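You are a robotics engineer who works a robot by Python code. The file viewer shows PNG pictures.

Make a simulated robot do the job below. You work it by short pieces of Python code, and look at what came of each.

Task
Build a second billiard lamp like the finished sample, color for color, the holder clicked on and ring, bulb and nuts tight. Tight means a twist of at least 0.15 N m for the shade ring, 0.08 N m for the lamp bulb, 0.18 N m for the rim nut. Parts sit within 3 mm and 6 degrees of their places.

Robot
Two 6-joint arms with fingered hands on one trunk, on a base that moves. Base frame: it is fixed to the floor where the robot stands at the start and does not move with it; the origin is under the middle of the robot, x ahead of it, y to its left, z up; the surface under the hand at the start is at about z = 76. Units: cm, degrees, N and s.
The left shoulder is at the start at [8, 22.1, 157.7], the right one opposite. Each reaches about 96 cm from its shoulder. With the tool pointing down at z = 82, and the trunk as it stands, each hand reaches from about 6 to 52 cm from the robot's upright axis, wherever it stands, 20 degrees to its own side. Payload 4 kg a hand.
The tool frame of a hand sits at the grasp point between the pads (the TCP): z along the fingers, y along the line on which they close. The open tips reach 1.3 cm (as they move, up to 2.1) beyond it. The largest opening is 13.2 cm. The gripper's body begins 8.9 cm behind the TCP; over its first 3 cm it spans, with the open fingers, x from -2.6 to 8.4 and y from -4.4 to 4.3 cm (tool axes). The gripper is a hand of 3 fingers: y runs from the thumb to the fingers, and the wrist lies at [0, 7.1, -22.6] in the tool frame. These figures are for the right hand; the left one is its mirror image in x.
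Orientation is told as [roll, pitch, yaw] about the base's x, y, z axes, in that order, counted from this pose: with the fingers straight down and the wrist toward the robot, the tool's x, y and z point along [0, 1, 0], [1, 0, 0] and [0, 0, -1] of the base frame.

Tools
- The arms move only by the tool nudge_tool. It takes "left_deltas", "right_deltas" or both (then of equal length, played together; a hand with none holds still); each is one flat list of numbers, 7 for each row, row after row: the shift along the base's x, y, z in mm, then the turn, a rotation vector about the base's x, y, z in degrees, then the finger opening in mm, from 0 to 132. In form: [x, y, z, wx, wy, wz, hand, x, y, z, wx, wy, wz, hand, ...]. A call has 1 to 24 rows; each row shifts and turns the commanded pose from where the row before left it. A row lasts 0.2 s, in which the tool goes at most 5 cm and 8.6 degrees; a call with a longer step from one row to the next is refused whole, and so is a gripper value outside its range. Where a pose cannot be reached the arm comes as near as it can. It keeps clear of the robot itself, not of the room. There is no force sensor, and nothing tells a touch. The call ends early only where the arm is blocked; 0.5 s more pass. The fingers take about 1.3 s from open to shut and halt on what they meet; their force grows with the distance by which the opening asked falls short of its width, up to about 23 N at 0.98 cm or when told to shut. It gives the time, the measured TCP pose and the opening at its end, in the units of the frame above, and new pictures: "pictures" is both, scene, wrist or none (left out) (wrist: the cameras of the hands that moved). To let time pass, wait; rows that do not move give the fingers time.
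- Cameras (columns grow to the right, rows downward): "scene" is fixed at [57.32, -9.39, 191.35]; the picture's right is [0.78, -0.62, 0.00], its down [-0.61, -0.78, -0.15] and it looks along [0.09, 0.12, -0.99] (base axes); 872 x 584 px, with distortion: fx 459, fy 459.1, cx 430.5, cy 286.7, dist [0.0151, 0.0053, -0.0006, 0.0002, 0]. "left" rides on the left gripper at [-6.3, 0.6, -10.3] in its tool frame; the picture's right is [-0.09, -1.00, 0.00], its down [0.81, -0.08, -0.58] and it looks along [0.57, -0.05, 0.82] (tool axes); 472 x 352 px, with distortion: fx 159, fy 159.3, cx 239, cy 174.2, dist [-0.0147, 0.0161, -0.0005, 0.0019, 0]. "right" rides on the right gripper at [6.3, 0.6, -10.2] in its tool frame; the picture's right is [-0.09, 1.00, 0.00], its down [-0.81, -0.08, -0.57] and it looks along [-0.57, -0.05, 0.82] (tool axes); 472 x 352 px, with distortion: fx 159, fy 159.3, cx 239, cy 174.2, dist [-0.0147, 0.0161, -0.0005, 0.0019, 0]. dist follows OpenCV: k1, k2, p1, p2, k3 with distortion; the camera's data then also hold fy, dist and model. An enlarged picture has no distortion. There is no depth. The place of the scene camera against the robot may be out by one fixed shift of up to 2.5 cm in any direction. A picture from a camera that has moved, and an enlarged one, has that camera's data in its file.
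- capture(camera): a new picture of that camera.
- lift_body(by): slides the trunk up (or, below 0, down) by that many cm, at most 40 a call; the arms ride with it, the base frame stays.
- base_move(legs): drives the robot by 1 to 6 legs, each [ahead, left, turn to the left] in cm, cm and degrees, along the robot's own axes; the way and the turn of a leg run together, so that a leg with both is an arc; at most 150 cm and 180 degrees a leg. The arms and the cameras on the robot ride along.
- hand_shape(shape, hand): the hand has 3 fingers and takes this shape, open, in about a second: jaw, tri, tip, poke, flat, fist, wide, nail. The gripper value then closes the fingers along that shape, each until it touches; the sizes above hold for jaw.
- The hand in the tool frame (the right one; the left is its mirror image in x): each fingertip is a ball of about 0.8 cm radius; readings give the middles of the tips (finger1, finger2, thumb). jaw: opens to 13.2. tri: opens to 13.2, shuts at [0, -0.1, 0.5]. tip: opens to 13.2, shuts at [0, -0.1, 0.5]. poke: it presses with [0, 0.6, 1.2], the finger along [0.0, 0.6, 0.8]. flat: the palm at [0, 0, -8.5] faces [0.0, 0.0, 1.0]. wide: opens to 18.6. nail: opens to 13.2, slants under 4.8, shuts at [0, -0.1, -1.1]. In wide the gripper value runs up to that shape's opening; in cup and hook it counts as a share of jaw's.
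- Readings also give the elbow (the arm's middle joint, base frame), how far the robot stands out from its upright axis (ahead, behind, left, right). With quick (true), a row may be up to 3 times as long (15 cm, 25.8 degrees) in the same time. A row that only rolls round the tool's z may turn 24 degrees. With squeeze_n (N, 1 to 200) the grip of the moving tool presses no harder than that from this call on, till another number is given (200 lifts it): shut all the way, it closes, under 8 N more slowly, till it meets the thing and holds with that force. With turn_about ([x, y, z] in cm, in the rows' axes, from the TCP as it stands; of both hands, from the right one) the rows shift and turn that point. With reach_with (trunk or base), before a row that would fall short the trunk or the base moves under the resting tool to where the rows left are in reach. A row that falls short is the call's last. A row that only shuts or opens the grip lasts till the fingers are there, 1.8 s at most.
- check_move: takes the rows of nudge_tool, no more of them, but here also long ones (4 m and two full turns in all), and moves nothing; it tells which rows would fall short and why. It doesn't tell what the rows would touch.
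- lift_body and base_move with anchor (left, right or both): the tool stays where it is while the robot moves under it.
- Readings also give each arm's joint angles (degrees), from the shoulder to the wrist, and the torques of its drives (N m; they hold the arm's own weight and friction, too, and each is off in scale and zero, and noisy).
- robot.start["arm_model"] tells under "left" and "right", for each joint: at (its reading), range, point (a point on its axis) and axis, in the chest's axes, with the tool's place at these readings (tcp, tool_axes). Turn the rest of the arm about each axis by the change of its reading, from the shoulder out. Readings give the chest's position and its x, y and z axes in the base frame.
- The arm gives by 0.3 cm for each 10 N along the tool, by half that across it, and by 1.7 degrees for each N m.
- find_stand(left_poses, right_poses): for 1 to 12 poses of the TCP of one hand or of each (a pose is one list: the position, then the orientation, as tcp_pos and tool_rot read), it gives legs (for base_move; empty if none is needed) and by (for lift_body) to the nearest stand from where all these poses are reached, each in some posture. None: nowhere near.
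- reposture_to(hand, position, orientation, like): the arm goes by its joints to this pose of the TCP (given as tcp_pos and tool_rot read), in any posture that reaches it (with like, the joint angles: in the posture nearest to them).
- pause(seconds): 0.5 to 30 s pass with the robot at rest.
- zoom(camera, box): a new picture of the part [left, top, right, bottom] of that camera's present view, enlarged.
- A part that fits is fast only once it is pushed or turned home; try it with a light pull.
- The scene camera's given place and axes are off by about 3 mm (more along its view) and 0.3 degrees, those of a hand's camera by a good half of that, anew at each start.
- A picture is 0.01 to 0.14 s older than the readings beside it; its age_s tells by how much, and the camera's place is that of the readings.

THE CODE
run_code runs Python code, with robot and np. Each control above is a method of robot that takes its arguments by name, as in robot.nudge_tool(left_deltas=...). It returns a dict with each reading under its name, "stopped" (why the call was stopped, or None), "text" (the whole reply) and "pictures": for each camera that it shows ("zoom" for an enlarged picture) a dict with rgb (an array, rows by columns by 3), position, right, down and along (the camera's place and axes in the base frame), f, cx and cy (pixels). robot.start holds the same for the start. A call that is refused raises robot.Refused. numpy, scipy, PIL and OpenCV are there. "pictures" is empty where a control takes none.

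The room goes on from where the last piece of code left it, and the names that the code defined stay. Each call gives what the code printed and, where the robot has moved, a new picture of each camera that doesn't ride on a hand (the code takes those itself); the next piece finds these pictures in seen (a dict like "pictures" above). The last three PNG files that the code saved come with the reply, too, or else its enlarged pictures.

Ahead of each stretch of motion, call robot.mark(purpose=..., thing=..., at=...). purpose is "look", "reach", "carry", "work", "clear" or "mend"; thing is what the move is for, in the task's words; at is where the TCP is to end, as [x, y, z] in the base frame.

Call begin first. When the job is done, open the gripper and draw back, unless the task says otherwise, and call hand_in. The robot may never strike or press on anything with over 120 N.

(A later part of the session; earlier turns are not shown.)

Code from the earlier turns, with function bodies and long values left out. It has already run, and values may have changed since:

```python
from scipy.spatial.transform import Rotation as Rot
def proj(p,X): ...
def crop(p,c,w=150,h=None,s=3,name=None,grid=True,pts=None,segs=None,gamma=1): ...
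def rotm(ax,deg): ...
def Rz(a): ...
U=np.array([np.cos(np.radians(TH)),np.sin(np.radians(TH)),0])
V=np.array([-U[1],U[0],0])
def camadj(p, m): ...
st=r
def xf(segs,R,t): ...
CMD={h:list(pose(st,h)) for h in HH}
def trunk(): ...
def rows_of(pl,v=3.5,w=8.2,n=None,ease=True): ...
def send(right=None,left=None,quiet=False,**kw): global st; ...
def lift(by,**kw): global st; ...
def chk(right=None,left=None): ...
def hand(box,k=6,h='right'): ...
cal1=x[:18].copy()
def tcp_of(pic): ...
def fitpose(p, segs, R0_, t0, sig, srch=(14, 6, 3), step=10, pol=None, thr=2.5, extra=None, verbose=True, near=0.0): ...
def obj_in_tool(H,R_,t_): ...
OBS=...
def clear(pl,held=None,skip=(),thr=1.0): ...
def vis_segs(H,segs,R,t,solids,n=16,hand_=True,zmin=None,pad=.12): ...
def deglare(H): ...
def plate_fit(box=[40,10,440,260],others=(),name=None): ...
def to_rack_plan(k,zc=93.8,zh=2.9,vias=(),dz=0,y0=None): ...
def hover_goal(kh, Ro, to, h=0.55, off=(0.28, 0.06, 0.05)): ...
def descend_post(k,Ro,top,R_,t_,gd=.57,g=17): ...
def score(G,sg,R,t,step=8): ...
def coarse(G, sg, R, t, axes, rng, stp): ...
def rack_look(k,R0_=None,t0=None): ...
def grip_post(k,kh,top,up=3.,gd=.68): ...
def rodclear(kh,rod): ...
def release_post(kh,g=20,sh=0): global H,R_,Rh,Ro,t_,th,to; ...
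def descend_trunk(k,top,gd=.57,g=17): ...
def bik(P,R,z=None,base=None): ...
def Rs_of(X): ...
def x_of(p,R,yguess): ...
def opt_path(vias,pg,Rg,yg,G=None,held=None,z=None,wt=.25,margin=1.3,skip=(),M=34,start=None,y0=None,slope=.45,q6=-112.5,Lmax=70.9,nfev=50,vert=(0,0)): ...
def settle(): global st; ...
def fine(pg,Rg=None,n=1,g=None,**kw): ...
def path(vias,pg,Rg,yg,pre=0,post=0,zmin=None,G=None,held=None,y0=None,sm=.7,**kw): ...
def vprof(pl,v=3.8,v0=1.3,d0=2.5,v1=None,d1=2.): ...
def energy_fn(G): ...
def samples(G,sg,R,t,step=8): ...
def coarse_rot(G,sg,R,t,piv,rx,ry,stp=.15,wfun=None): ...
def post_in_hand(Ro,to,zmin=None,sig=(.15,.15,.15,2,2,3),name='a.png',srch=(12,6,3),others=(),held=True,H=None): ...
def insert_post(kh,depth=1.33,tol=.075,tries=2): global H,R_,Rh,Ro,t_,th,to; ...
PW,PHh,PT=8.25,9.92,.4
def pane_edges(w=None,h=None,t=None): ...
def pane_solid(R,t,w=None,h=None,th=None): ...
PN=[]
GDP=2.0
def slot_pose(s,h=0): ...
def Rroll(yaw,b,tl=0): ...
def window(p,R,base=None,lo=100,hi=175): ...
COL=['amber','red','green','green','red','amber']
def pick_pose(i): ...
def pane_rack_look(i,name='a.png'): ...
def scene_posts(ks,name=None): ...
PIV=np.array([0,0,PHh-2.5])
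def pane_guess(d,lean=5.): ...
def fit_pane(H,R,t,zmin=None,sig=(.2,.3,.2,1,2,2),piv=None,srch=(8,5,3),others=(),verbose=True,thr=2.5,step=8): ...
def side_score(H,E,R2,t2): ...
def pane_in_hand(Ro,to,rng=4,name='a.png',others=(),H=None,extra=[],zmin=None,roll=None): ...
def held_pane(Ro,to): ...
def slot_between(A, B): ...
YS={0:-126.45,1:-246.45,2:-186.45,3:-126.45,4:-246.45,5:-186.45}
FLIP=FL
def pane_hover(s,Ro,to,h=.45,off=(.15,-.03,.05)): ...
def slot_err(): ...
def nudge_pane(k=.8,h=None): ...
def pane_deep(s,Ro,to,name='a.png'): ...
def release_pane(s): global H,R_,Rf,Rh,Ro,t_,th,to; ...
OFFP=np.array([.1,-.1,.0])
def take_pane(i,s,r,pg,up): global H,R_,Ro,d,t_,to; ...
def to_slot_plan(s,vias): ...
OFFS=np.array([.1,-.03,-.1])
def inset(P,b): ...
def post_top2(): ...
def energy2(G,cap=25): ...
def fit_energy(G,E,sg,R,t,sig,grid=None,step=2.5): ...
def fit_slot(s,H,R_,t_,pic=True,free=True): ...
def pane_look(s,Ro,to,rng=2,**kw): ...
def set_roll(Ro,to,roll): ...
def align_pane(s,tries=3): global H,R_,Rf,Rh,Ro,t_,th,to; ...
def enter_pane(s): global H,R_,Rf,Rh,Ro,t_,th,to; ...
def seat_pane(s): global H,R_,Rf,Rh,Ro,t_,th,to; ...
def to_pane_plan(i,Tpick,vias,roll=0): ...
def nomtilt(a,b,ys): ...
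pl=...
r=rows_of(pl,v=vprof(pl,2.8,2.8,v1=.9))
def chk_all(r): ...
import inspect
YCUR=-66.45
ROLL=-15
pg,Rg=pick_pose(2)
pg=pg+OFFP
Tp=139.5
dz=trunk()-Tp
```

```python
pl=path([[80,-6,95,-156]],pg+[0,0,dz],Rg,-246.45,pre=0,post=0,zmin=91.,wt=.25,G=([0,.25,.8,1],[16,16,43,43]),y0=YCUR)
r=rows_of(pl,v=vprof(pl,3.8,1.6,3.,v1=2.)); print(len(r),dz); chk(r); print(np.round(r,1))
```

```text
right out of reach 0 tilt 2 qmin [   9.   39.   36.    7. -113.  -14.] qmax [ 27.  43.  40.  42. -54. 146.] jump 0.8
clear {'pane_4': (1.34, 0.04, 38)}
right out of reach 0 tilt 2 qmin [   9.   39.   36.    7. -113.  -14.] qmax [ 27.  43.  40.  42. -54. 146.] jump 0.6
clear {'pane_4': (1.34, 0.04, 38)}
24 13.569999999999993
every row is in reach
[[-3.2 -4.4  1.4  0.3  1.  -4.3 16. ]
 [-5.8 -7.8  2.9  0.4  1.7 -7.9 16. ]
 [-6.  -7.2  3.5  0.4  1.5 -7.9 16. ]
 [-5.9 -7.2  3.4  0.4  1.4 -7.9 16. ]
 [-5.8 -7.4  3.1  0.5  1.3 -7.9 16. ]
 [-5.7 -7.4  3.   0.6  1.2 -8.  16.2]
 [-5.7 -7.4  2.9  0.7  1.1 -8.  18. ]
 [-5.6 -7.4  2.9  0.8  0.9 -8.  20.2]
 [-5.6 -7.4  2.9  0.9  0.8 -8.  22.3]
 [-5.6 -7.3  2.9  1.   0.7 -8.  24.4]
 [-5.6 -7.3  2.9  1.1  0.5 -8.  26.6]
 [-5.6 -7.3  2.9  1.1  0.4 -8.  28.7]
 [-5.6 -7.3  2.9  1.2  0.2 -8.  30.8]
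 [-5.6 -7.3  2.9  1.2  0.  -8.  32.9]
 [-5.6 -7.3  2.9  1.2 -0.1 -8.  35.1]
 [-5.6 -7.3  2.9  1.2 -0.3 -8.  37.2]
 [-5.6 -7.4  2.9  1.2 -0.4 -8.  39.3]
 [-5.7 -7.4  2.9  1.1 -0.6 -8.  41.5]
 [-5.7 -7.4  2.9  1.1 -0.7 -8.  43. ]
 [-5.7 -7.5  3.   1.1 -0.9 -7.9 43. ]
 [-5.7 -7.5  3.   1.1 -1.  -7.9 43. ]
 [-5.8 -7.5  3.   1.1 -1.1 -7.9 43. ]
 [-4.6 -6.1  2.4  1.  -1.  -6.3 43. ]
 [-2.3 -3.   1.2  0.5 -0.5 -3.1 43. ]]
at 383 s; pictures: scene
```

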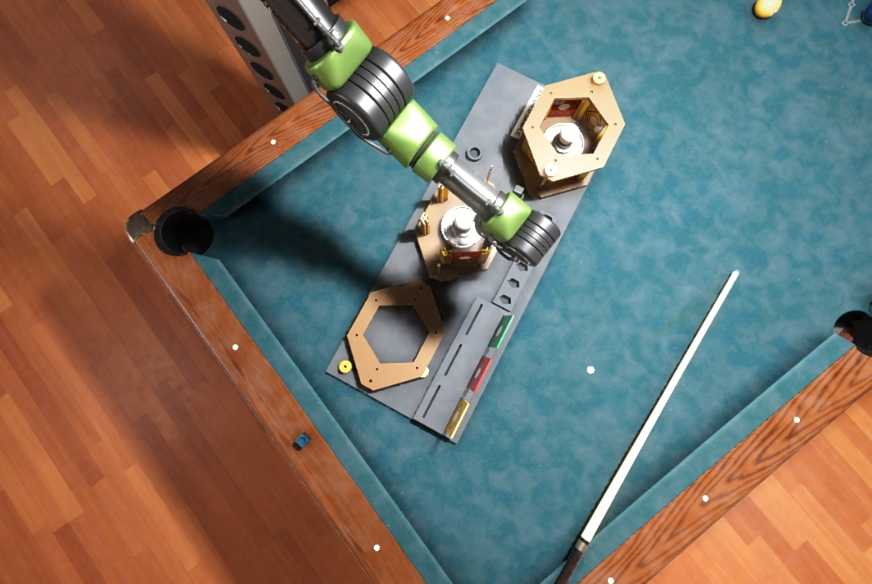

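```python
robot.mark(purpose='reach',thing='green pane',at=[float(x) for x in pg])
send(r)
def cam_px(P,p=None,R=None):
    p=CMD['right'][0] if p is None else p; R=CMD['right'][1] if R is None else R
    q=(np.atleast_2d(P)-p)@R-[6.3,.6,-10.2]; A=np.array([[-.09,1,0],[-.81,-.08,-.57],[-.57,-.05,.82]]); A/=np.linalg.norm(A,axis=1)[:,None]
    c=q@A.T; return np.c_[239+159*c[:,0]/c[:,2],174.2+159*c[:,1]/c[:,2]]
def autobox(P,mx=35,my=18):
    u=cam_px(P); return [int(max(0,u[:,0].min()-mx)),int(max(0,u[:,1].min()-my)),int(min(472,u[:,0].max()+mx)),int(min(352,u[:,1].max()+my))]
def pane_pts(R,t): return np.array([t+R@[0,y,z] for y in(-PW/2,PW/2) for z in(0,PHh)])
print(autobox(pane_pts(*PN[2])))
def pane_rack_look(i,name='a.png'):
    R,t=PN[i]; H=hand(autobox(pane_pts(R,t),45,25),k=5); t=t+[0,0,.1]; sg=vis_segs(H,pane_edges(),R,t,[pane_solid(R,t)],zmin=78.2)
    t=coarse(H,sg,R,t,[V,U],(.5,.5),.05); R,t,sg=fit_pane(H,R,t,zmin=78.2,sig=(.2,.2,.05,1e-4,.5,.5))
    hh,ww=H['rgb'].shape[:2]
    crop(H,np.array([ww,hh])/2,ww//2,hh//2,s=min(2,1000/hh),name=name,segs=xf(sg,R,t),grid=False,gamma=.8)
    p_,Rt=tcp_of(camadj(H,-cal1[12:18])); print('foot',t,'top',t+R[:,2]*PHh,'tcp',p_,'lean',Rot.from_matrix(Rz(-113.55)@R).as_rotvec(degrees=True))
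    want=t+V*.3+[0,0,PHh-GDP]; d=want-p_; print('to go: U %.2f V %.2f z %.2f'%(d@U,d@V,d[2])); return H,R,t,d
H,R_,t_,d=pane_rack_look(2,'b.png')
```

```text
t 389.2 right [ 72.81 -14.85  98.55] [-15.1, -0.1, 113.5] w 4.21 | dev [-0.022  0.228  0.34 ] [ 0.131 -0.053 -0.048] | trunk 152.97 q [ 27.2  42.6  41.2  34.2 -55.5 146.9] tq [-1.73 21.09  7.69  0.66  0.13  0.17]
[184, 17, 272, 144]
 fit [-0.003 -0.004 -0.011  0.    -0.016 -0.005] sd [0.015 0.024 0.051 0.    0.17  0.134] n 81 med 0.73 inl 0.98
foot [ 73.024 -15.211  76.157] top [ 73.493 -16.287  86.007] tcp [ 72.671 -14.813  98.431] lean [-0.014 -6.8    0.248]
to go: U 0.17 V -0.21 z -14.35
at 389 s; pictures: scene, b.png
```

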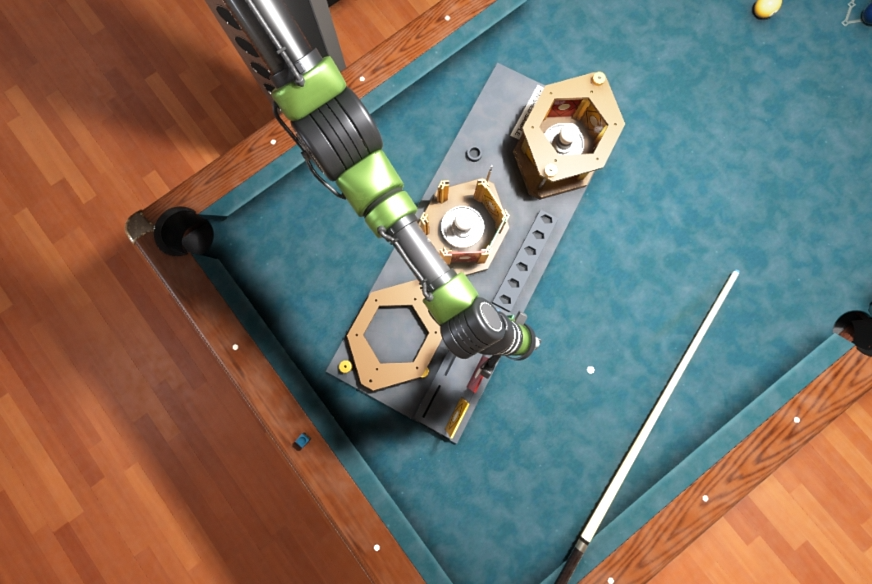

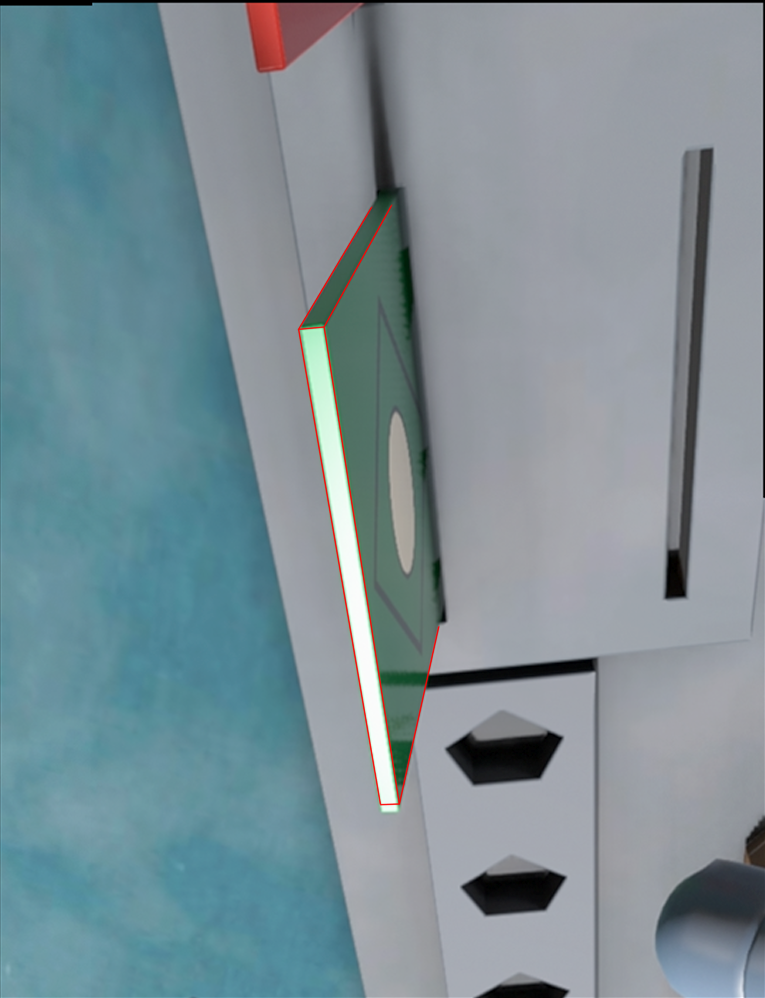

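```python
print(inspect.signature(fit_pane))
def pane_rack_look(i,name='a.png',H=None):
    R,t=PN[i]; H=H or hand(autobox(pane_pts(R,t),45,25),k=5); t=t+[0,0,.1]; sg=vis_segs(H,pane_edges(),R,t,[pane_solid(R,t)],zmin=78.2)
    t=coarse(H,sg,R,t,[V,U],(.5,.5),.05); R,t,sg=fit_pane(H,R,t,zmin=78.2,sig=(.2,.2,.003,1e-4,.5,.5))
    hh,ww=H['rgb'].shape[:2]
    crop(H,np.array([ww,hh])/2,ww//2,hh//2,s=min(2,1000/hh),name=name,segs=xf(sg,R,t),grid=False,gamma=.8)
    p_,Rt=tcp_of(camadj(H,-cal1[12:18])); print('foot',t,'top',t+R[:,2]*PHh,'tcp',p_,'lean',Rot.from_matrix(Rz(-113.55)@R).as_rotvec(degrees=True))
    want=t+V*.3+[0,0,PHh-GDP]; d=want-p_; print('to go: U %.2f V %.2f z %.2f'%(d@U,d@V,d[2])); return H,R,t,d
H,R_,t_,d=pane_rack_look(2,'b.png',H=H)
```

```text
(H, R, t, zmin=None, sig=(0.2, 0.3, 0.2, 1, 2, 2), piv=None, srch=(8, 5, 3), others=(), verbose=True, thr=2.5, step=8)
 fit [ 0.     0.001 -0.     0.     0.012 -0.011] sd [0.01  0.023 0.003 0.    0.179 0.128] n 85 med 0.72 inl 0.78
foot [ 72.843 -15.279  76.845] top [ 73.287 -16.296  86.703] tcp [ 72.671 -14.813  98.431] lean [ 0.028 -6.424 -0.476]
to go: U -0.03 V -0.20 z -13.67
at 389 s; pictures: b.png
```

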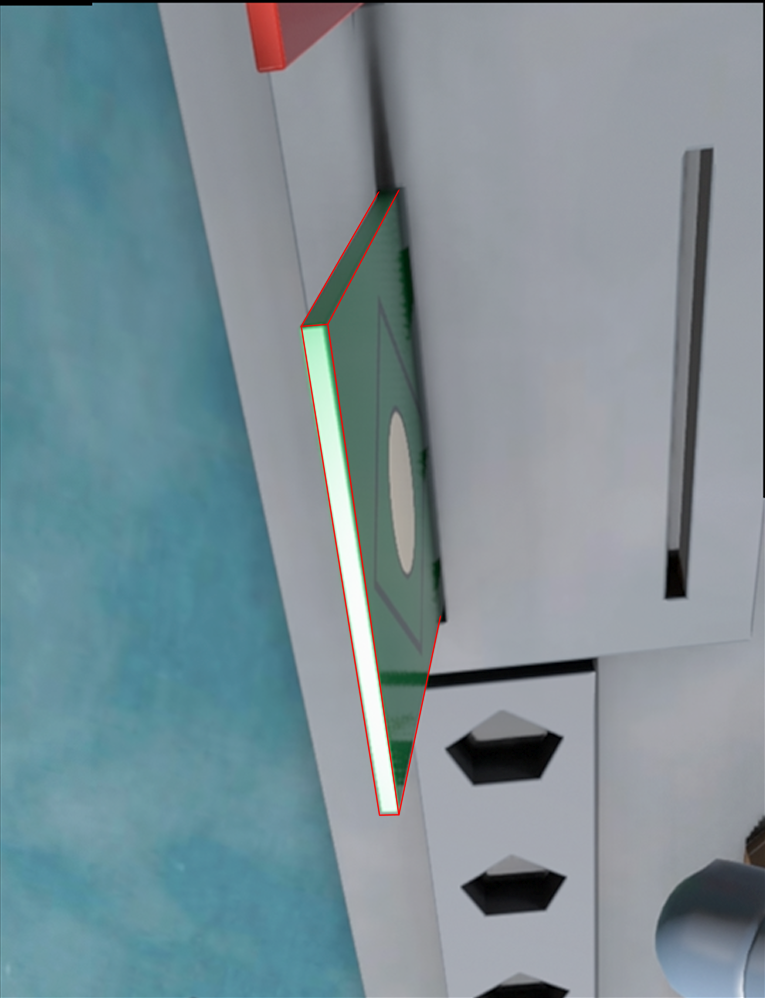

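```python
clear(dict(P=np.array([CMD['right'][0]+[0,0,z] for z in np.linspace(0,d[2],31)]),R=[CMD['right'][1]]*31,G=[43]*31),thr=2)
lift(d[2]+.05)
H,R_,t_,d=pane_rack_look(2,'b.png')
```

```text
clear {'pn2': (0.67, 0.77, 26)}
t 391.5 right [ 72.73 -14.85  84.95] [-15.1, -0.1, 113.5] w 4.21 | dev [-0.102  0.228  0.356] [ 0.131 -0.053 -0.048] | trunk 139.5 q [ 27.2  42.9  40.6  34.3 -55.2 146.7] tq [-1.36 22.05  7.56  0.84  0.3   0.01]
 fit [-0.001 -0.001 -0.002  0.     0.001  0.002] sd [0.004 0.01  0.005 0.    0.059 0.048] n 130 med 0.50 inl 0.93
foot [ 72.882 -15.313  76.842] top [ 73.327 -16.333  86.699] tcp [ 72.711 -14.848  85.035] lean [ 0.016 -6.441 -0.277]
to go: U -0.03 V -0.19 z -0.27
at 392 s; pictures: scene, b.png
```

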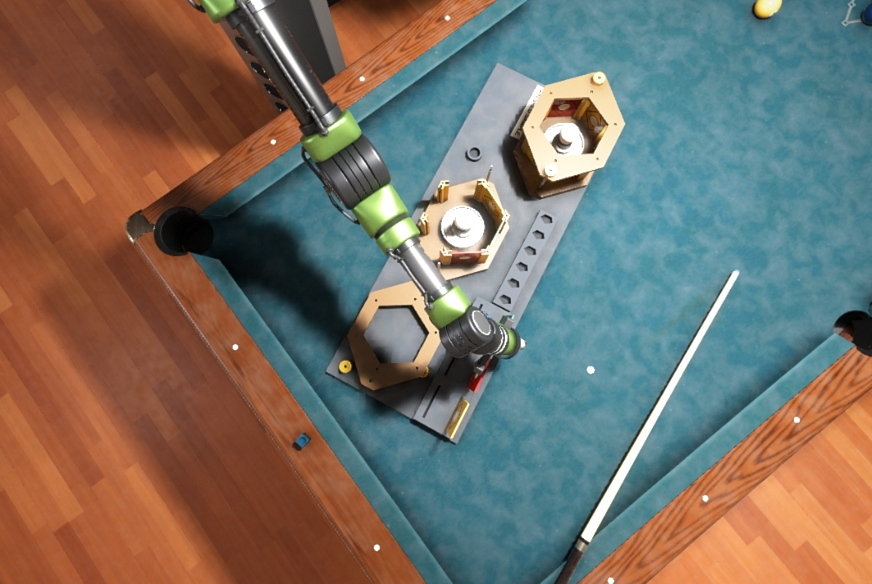

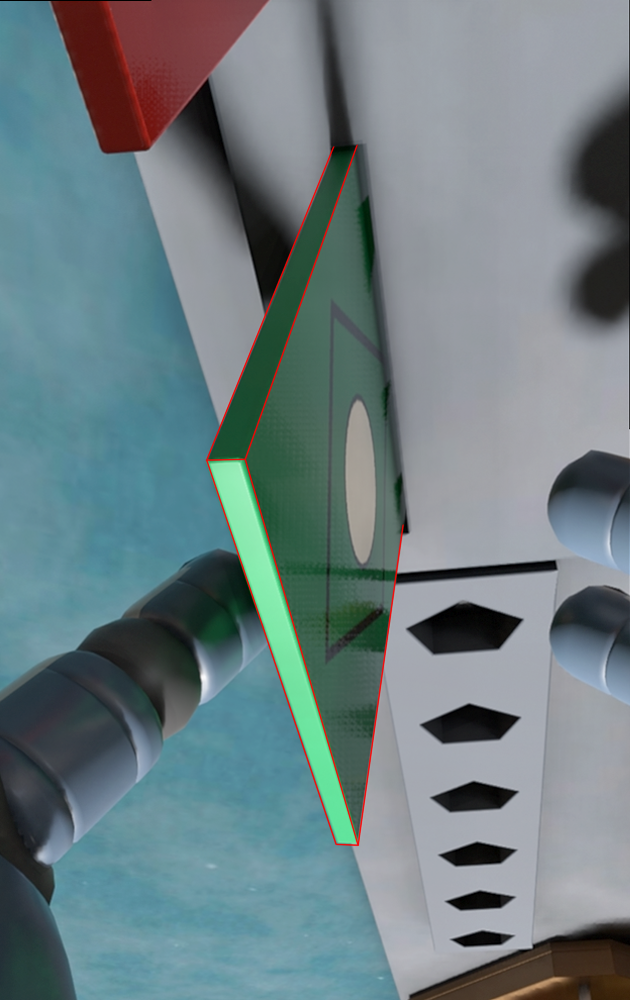

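```python
send([[0,0,0,0,0,0,32],[0,0,0,0,0,0,22],[0,0,0,0,0,0,13],[0,0,0,0,0,0,0]],squeeze_n=10,quiet=True)
del OBS['pn2']; sp=slot_pose(1)[1]; robot.mark(purpose='carry',thing='green pane',at=[float(sp[0]),float(sp[1]),86.8])
lift(17.2); print(st['right_width'],st['right_fingertips'])
Ro,to=pane_guess(d+[0,0,.1])
def held_box(Ro,to,mx=32,my=14): return autobox(pane_pts(CMD['right'][1]@Ro,CMD['right'][0]+CMD['right'][1]@to),mx,my)
print(held_box(Ro,to))
H=hand(held_box(Ro,to),k=6)
H,Ro,to,R_,t_=pane_in_hand(Ro,to,H=H,name=None)
hh,ww=H['rgb'].shape[:2]; crop(H,np.array([ww,hh])/2,ww//2,hh//2,s=1100/hh,name='a.png',gamma=.7,grid=False,segs=xf(pane_edges(),R_,t_))
```

```text
t 397.7 right [ 72.72 -14.81 102.05] [-15.1, -0.1, 113.5] w 0.51 | dev [-0.112  0.268  0.256] [ 0.131 -0.053 -0.048] | trunk 156.64 q [ 27.2  42.8  40.8  34.3 -55.2 146.7] tq [-1.4  21.41  7.94  0.73  0.11  0.16]
0.51 [[1.24, 0.82, 0.38], [-1.18, 0.89, 0.5], [0.02, -0.85, 0.31]]
[193, 53, 277, 226]
 fit [-0.     0.004  0.003  0.018 -0.001  0.005] sd [0.003 0.035 0.027 0.173 0.03  0.034] n 157 med 0.26 inl 0.89
grip point in tool [0.086 0.011 0.908] foot [ 2.02  -0.658  8.041] lean 5.17 yaw 1.34 roll 15.17 score 2.66
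at 398 s; pictures: scene, a.png
```

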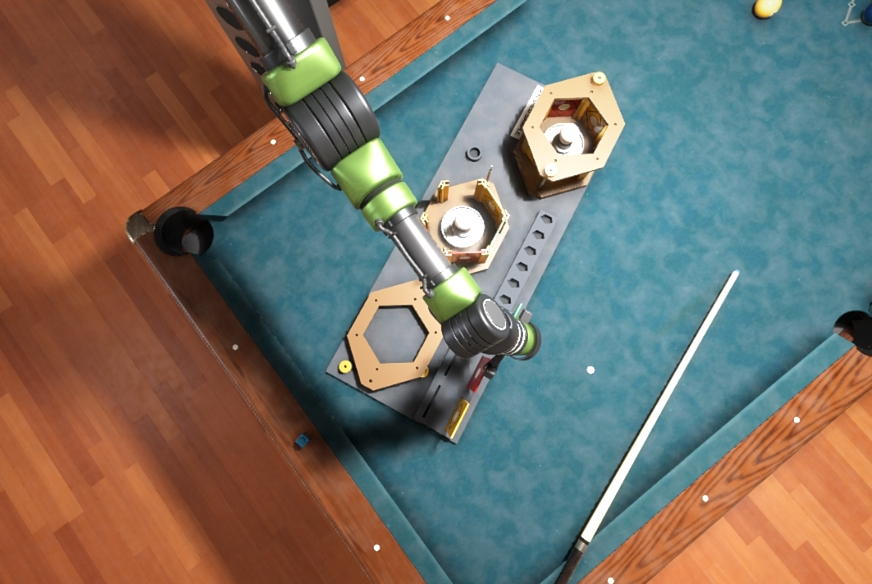

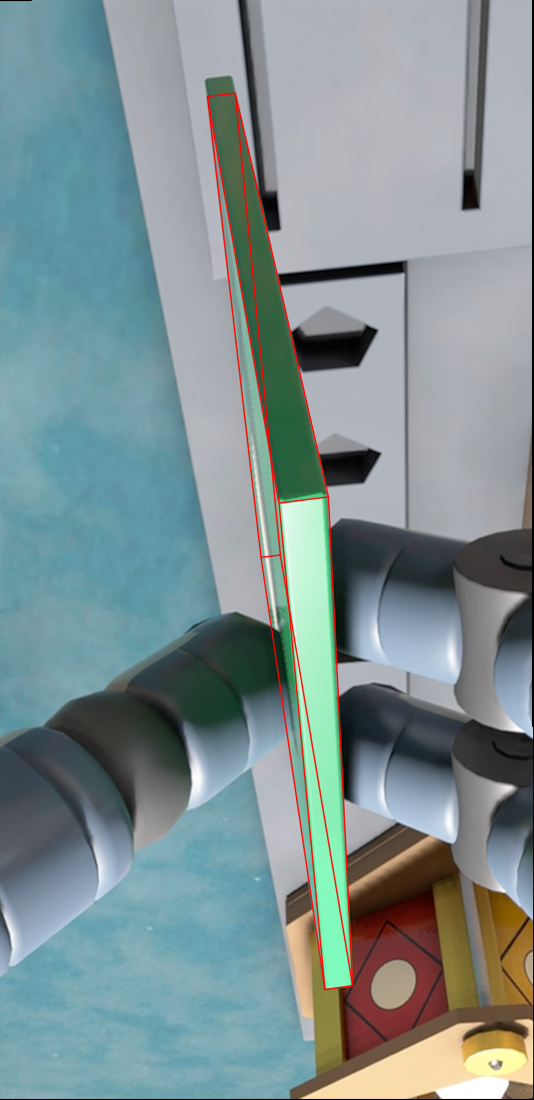

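```python
print(pane_edges())
Hk=H
def refit_roll(H,R,t,rng=3):
    tp=np.array([0,0,PHh]); E=energy_fn(H); out=[]
    for a in np.arange(-rng,rng+1e-6,.1):
        R2=R@rotm((1,0,0),a); t2=t+R@tp-R2@tp
        ys=[-1,1]; yn=min(ys,key=lambda y:np.linalg.norm(t2+R2@[0,y*PW/2,0]-H['position']))
        P=np.array([t2+R2@[x,yn*PW/2,0] for x in np.linspace(-.13,.13,7)]); u=proj(H,P)
        g=H['rgb'].astype(float); from scipy.ndimage import map_coordinates as mc
        c=lambda dv:np.array([mc(g[:,:,k],[u[:,1]+dv,u[:,0]],order=1) for k in range(3)])
        out.append((np.abs(c(2)-c(-2)).sum(0).mean(),a))
    return out
o=refit_roll(H,R_,t_); print(np.round(sorted(o)[::-1][:6],2))
```

```text
[(array([-0.2  , -4.125,  0.   ]), array([-0.2  ,  4.125,  0.   ])), (array([ 0.2  , -4.125,  0.   ]), array([0.2  , 4.125, 0.   ])), (array([-0.2  , -4.125,  0.   ]), array([ 0.2  , -4.125,  0.   ])), (array([-0.2  ,  4.125,  0.   ]), array([0.2  , 4.125, 0.   ])), (array([-0.2  , -4.125,  9.92 ]), array([-0.2  ,  4.125,  9.92 ])), (array([ 0.2  , -4.125,  9.92 ]), array([0.2  , 4.125, 9.92 ])), (array([-0.2  , -4.125,  9.92 ]), array([ 0.2  , -4.125,  9.92 ])), (array([-0.2  ,  4.125,  9.92 ]), array([0.2  , 4.125, 9.92 ])), (array([-0.2  , -4.125,  0.   ]), array([-0.2  , -4.125,  9.92 ])), (array([-0.2  ,  4.125,  0.   ]), array([-0.2  ,  4.125,  9.92 ])), (array([ 0.2  , -4.125,  0.   ]), array([ 0.2  , -4.125,  9.92 ])), (array([0.2  , 4.125, 0.   ]), array([0.2  , 4.125, 9.92 ]))]
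[[301.16   1.5 ]
 [289.25   1.4 ]
 [198.14   1.6 ]
 [162.94   1.3 ]
 [ 44.97   1.7 ]
 [ 24.51   1.2 ]]
at 398 s; pictures: none, as the robot has not moved
```

```python
tp=np.array([0,0,PHh]); R2=R_@rotm((1,0,0),1.45); t2=t_+R_@tp-R2@tp
R_,t_,sg=fit_pane(H,R2,t2,sig=(.1,.3,.3,2,1,1),srch=(8,5,3,2),thr=1.2,step=2)
Ro,to=obj_in_tool(H,R_,t_); print('grip point in tool',to+Ro@PIV,'foot',to,'lean %.2f yaw %.2f roll %.2f'%(np.degrees(Ro[1,2]),np.degrees(Ro[1,1]),np.degrees(np.arctan2(-Ro[0,2],-Ro[2,2]))))
from PIL import Image
ims=[]
for y,z in((1,0),(1,1),(-1,1)):
    for yy in(y,):
        u=proj(H,np.array([t_+R_@[0,yy*PW/2,z*PHh]]))[0]; crop(H,u,50,50,s=4,name='t.png',grid=False,segs=xf(sg,R_,t_)); ims.append(np.array(Image.open('t.png')))
Image.fromarray(np.hstack(ims)).save('a.png'); import os; os.remove('t.png')
```

```text
fit [ 0.    -0.    -0.     0.     0.011  0.006] sd [0.002 0.005 0.007 0.024 0.036 0.044] n 184 med 0.64 inl 0.83
grip point in tool [0.213 0.024 0.741] foot [ 2.248 -0.602  7.85 ] lean 4.83 yaw 1.14 roll 15.98
at 398 s; pictures: a.png
```

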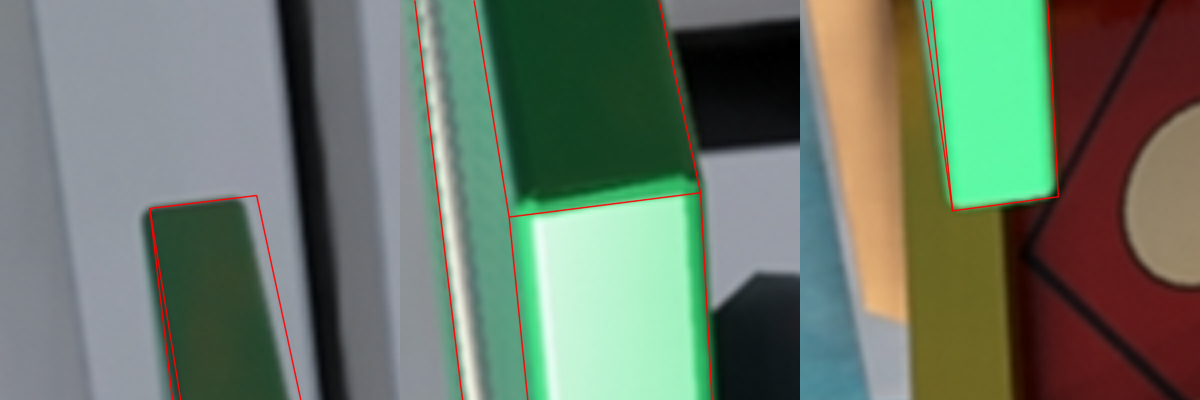

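```python
from scipy.optimize import least_squares
cs=[proj(H,np.array([t_+R_@[0,y*PW/2,z*PHh]]))[0] for y,z in((1,0),(1,1),(-1,1))]
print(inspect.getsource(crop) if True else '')
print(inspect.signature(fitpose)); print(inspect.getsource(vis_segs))
```

```text
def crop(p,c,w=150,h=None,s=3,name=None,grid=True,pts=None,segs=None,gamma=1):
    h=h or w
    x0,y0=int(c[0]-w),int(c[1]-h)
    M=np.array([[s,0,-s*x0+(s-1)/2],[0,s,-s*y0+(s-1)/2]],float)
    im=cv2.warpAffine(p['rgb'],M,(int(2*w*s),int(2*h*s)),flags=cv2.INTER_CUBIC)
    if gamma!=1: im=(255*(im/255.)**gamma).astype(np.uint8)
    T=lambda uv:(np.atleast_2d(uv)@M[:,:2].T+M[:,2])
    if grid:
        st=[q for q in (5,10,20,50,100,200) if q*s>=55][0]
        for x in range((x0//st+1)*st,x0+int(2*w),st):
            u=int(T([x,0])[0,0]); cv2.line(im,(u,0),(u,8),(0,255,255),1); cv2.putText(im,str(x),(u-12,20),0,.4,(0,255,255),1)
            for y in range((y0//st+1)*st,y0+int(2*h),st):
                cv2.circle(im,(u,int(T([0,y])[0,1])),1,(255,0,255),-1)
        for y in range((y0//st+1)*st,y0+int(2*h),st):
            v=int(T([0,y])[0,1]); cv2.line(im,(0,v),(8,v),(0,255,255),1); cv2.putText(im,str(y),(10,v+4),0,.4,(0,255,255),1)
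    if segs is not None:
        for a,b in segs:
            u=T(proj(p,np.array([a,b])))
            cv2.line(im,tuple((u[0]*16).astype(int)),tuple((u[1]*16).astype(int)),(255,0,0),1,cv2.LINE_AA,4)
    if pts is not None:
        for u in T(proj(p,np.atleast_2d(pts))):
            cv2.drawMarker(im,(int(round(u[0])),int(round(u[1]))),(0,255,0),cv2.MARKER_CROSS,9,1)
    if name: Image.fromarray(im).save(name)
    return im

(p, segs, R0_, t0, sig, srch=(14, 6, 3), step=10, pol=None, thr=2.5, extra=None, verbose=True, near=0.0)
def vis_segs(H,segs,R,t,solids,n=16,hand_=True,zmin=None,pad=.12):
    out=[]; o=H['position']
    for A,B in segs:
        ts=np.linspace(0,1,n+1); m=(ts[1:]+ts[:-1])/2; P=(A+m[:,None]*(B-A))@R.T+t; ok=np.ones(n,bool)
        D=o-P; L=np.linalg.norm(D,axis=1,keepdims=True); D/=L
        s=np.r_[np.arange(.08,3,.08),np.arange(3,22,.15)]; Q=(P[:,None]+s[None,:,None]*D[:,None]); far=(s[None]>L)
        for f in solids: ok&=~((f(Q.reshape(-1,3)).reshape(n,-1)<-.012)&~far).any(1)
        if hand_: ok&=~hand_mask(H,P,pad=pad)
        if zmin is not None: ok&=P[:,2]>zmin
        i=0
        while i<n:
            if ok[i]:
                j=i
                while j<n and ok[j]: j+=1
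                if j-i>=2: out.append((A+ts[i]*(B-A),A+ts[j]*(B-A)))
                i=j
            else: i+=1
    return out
at 398 s; pictures: none, as the robot has not moved
```

```python
def px(c,X,Y,w=50,s=4): return np.array([int(c[0]-w)+(X-(s-1)/2)/s,int(c[1]-w)+(Y-(s-1)/2)/s])
obs=[px(cs[0],141,209),px(cs[0],245,197),px(cs[1],111,205),px(cs[1],300,181),px(cs[2],151,211),px(cs[2],259,196)]
sx=np.sign(proj(H,np.array([t_+R_@[.2,0,PHh]]))[0,0]-proj(H,np.array([t_+R_@[-.2,0,PHh]]))[0,0]); print(sx)
MP=np.array([[x*.2*sx,y*PW/2,z*PHh] for y,z in((1,0),(1,1),(-1,1)) for x in(-1,1)])
def pfit(H,MP,obs,R,t):
    f=lambda x:(proj(H,MP@(R@Rot.from_rotvec(x[3:],degrees=True).as_matrix()).T+t+x[:3])-obs).ravel()
    s=least_squares(f,np.zeros(6)); print('res',np.round(s.fun,1),'sd',np.sqrt(np.diag(np.linalg.inv(s.jac.T@s.jac)))*.5)
    return R@Rot.from_rotvec(s.x[3:],degrees=True).as_matrix(),t+s.x[:3]
R_,t_=pfit(H,MP,np.array(obs),R_,t_)
def pp(H,R,t):
    Ro,to=obj_in_tool(H,R,t); print('grip point in tool',to+Ro@PIV,'foot',to,'lean %.2f yaw %.2f roll %.2f'%(np.degrees(Ro[1,2]),np.degrees(Ro[1,1]),np.degrees(np.arctan2(-Ro[0,2],-Ro[2,2])))); return Ro,to
Ro,to=pp(H,R_,t_)
def pane_corners(H,R,t,extra=[],name='a.png',pts=((1,0),(-1,0),(1,1),(-1,1))):
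    ims=[]; sg=vis_segs(H,pane_edges(),R,t,[pane_solid(R,t)])
    for y,z in pts:
        u=proj(H,np.array([t+R@[0,y*PW/2,z*PHh]]))[0]; ims.append(np.vstack([crop(H,u,40,40,s=4,grid=False,gamma=.8),crop(H,u,40,40,s=4,grid=False,gamma=.8,segs=xf(sg,R,t)+extra)]))
    Image.fromarray(np.hstack(ims)).save(name)
pane_corners(H,R_,t_)
```

```text
1.0
res [-0.3  0.1  0.4 -0.1 -0.3  0.1  0.3 -0.1  0.3 -0.1 -0.3  0. ] sd [0.006 0.006 0.007 0.028 0.035 0.042]
grip point in tool [0.227 0.016 0.736] foot [ 2.244 -0.641  7.847] lean 5.07 yaw 1.17 roll 15.84
at 398 s; pictures: a.png
```

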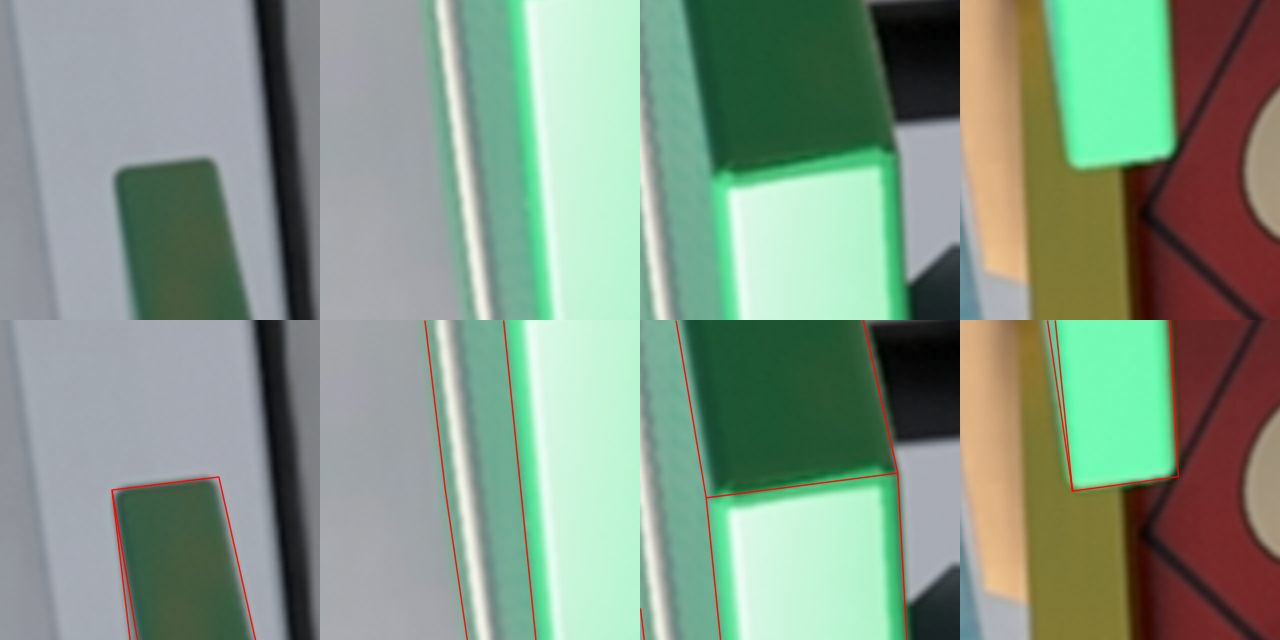

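```python
pl,r=to_slot_plan(1,[[77,4,101,-246.45]]); print(np.round(r,1))
```

```text
[79.149 16.872 97.421] (array([[ 16.967,  -9.075, 106.825,  23.362, -67.617, 166.594]]), array([48.906]))
right out of reach 0 tilt 0 qmin [ 17.  -9.  39.  23. -70. 146.] qmax [ 27.  43. 108.  35. -54. 167.] jump 0.7
clear {'post1': (0.98, 0.99, 'held'), 'post2': (0.93, 0.99, 'held')}
right out of reach 0 tilt 0 qmin [ 17.  -9.  39.  23. -70. 146.] qmax [ 27.  43. 108.  35. -54. 167.] jump 0.6
clear {'post1': (0.32, 0.99, 'held'), 'post2': (0.45, 0.99, 'held')}
16
every row is in reach
[[ 2.8 13.4 -1.3  0.2  0.1  0.   0. ]
 [ 5.  24.4 -2.3  0.4  0.1  0.1  0. ]
 [ 5.  24.4 -2.3  0.4  0.1  0.1  0. ]
 [ 5.  24.4 -2.3  0.4  0.1  0.1  0. ]
 [ 5.  24.4 -2.3  0.4  0.1  0.1  0. ]
 [ 5.  24.4 -2.3  0.4  0.1  0.1  0. ]
 [ 5.  24.4 -2.3  0.4  0.1  0.1  0. ]
 [ 5.  24.4 -2.3  0.4  0.1  0.1  0. ]
 [ 5.  24.4 -2.3  0.4  0.1  0.1  0. ]
 [ 5.  24.4 -2.3  0.4  0.1  0.1  0. ]
 [ 4.9 24.4 -2.4  0.4  0.1  0.1  0. ]
 [ 4.7 24.4 -2.7  0.4  0.1  0.1  0. ]
 [ 3.7 21.7 -3.2  0.3  0.1  0.   0. ]
 [ 1.6 11.5 -3.5  0.2  0.1  0.   0. ]
 [ 0.5  4.3 -6.1  0.1  0.  -0.   0. ]
 [ 0.1  0.8 -3.8  0.   0.  -0.   0. ]]
at 398 s; pictures: scene
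```

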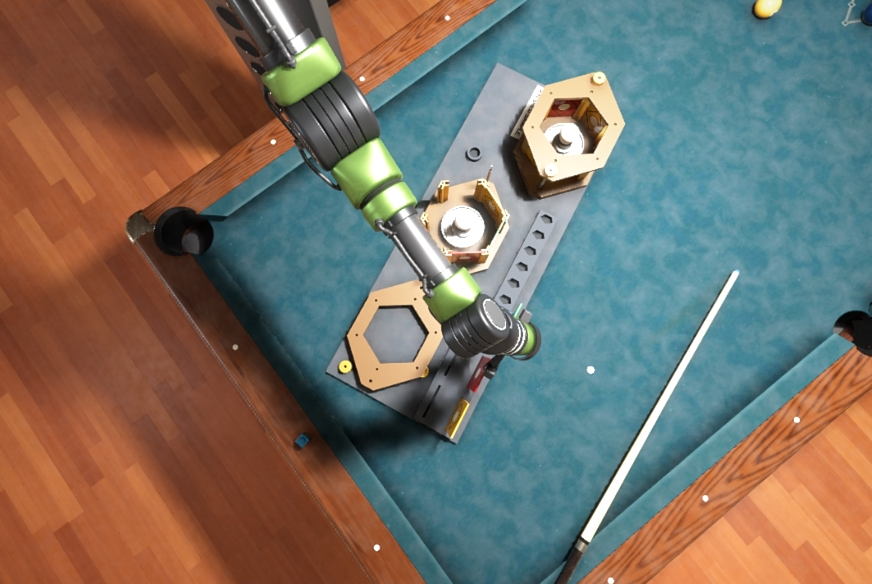

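```python
r[-1,2]+=1.2
send(r); settle()
def pane_look2(s,Ro,to,name='a.png',refit=False):
    R0,t0=CMD['right'][1]@Ro,CMD['right'][0]+CMD['right'][1]@to; Rs,ts=slot_pose(s,PHh)
    H=hand(autobox(np.r_[pane_pts(R0,t0),[ts+Rs@[0,y,0] for y in(-5.6,5.6)]],30,8),k=6)
    p_,Rt=tcp_of(camadj(H,-cal1[12:18])); R_,t_=Rt@Ro,p_+Rt@to
    Rf,th,Rh=fit_slot(s,H,R_,t_); return H,Ro,to,R_,t_,Rf,th,Rh
H,Ro,to,R_,t_,Rf,th,Rh=pane_look2(1,Ro,to); print(slot_err())
pane_corners(H,R_,t_,name='b.png'); Image.fromarray(H['rgb']).save('c.png')
```

```text
t 402.1 right [79.09 17.12 97.86] [-15.9, -4.9, 114.1] w 0.46 | dev [-0.059  0.248  0.319] [-0.144 -0.133 -0.184] | trunk 156.66 q [ 17.4  -9.3 107.6  23.4 -68.1 166.7] tq [-1.13  6.69  7.93  0.82  0.18  0.07]
 posts: dz -0.03 score 3.57 | far 22 segs shift [-0.003  0.003] -0.4 | near 26 segs shift [-0.001  0.001] 0.3
slot length 8.48 foot [ 0.22  -0.088  0.758] near end [0.226 4.037 0.745] far end [ 0.215 -4.213  0.77 ] rot [-0.169 -0.015 -0.076]
(array([ 0.22 , -0.088,  0.758]), array([0.226, 0.215]), array([-0.169, -0.015, -0.076]))
at 403 s; pictures: scene, a.png, b.png, c.png
```

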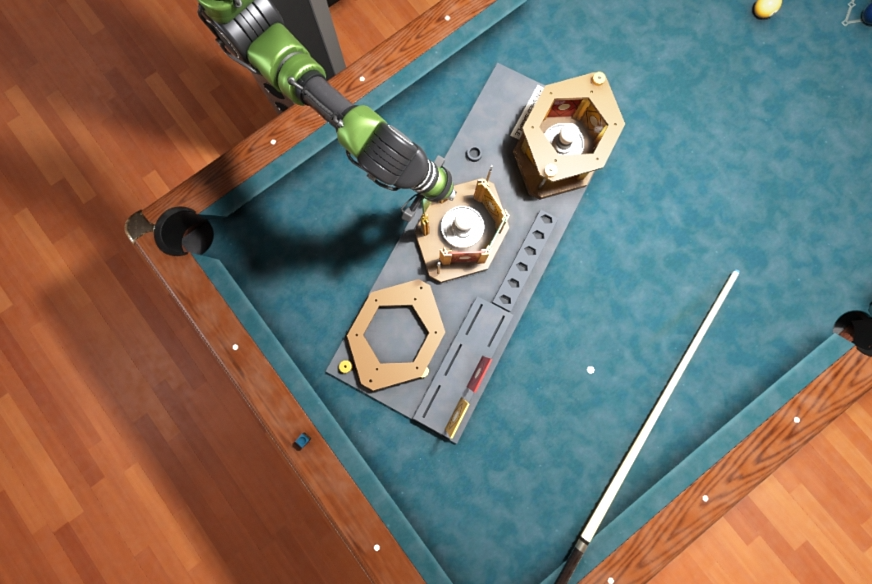

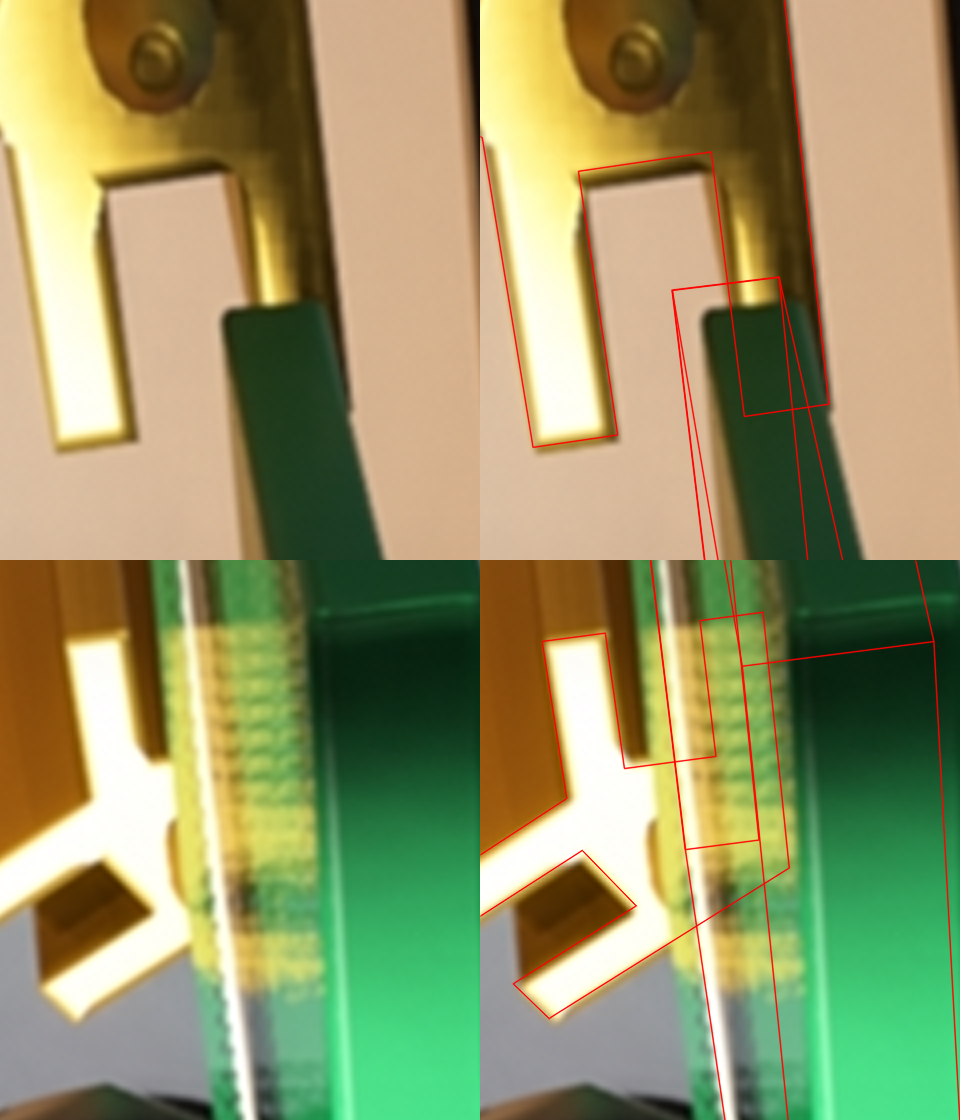

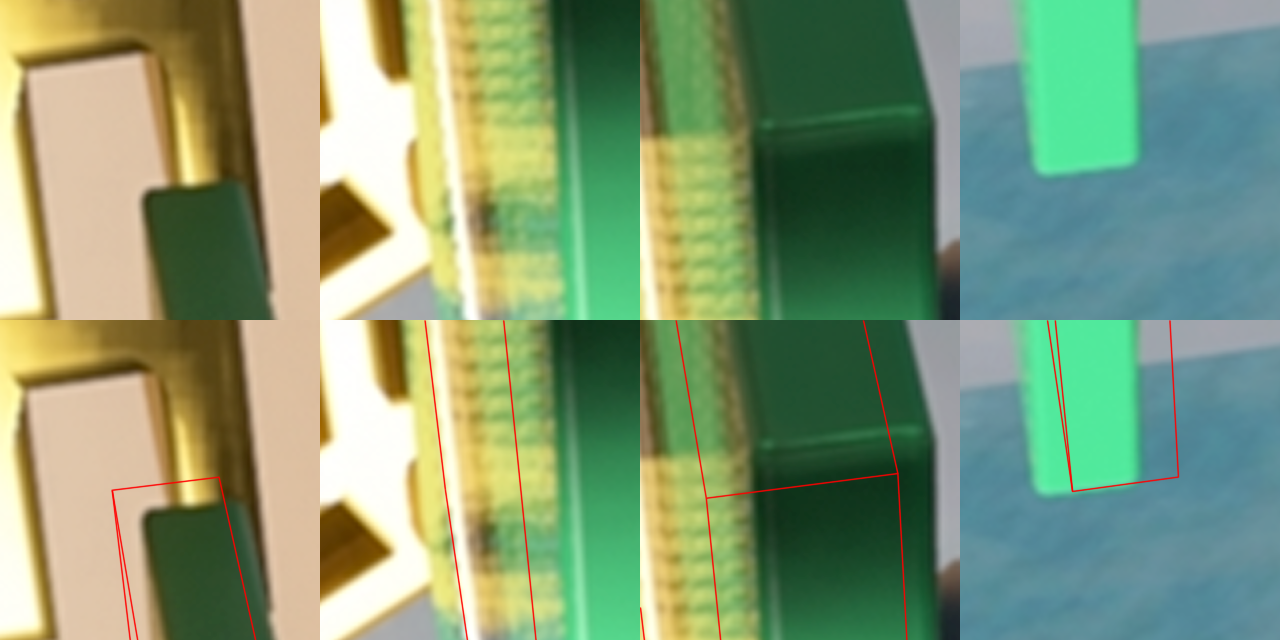

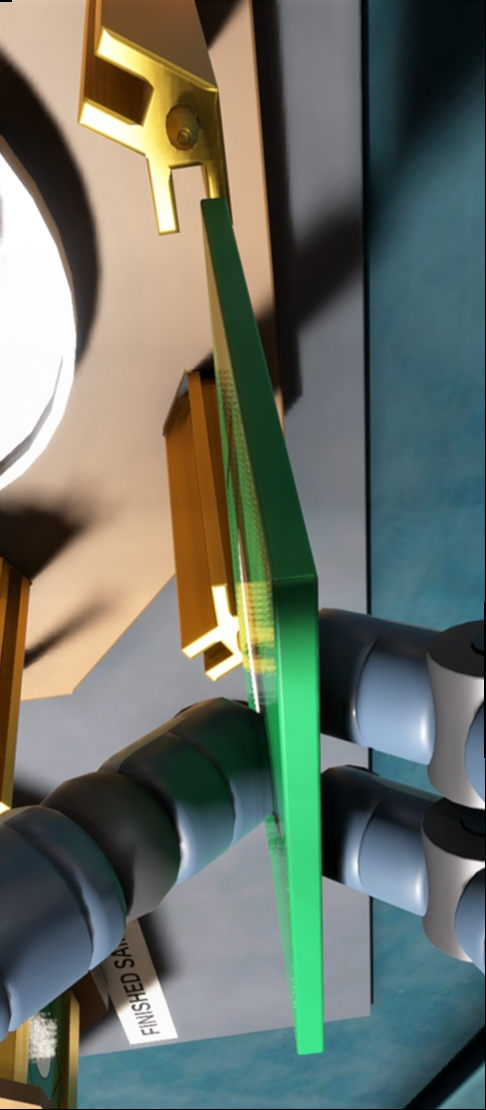

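```python
def manual_fit(H,R,t,XY):
    cs=[proj(H,np.array([t+R@[0,y*PW/2,z*PHh]]))[0] for y,z in((1,0),(1,1),(-1,1))]
    obs=np.array([px(cs[i//2],X-(0,640,960)[i//2],Y,w=40) for i,(X,Y) in enumerate(XY)])
    return pfit(H,MP,obs,R,t)
R_,t_=manual_fit(H,R_,t_,[(141,190),(244,179),(751,125),(934,103),(1033,177),(1141,165)])
Ro,to=pp(H,R_,t_); Rf,th,Rh=fit_slot(1,H,R_,t_); print(slot_err()); pane_corners(H,R_,t_,name='b.png')
```

```text
res [-0.4 -0.2  0.4  0.3 -1.  -0.3  1.   0.3  0.2  0.1 -0.2 -0.2] sd [0.006 0.006 0.007 0.028 0.035 0.042]
grip point in tool [ 0.244 -0.01   0.76 ] foot [ 2.153 -0.672  7.9  ] lean 5.11 yaw 2.79 roll 14.96
 posts: dz -0.03 score 3.59 | far 22 segs shift [-0.003  0.003] -0.4 | near 26 segs shift [-0.  0.] 0.2
slot length 8.48 foot [ 0.193 -0.191  0.729] near end [0.322 3.931 0.654] far end [ 0.064 -4.314  0.804] rot [-1.044 -0.007 -1.786]
(array([ 0.193, -0.191,  0.729]), array([0.322, 0.064]), array([-1.044, -0.007, -1.786]))
at 403 s; pictures: a.png, b.png
```

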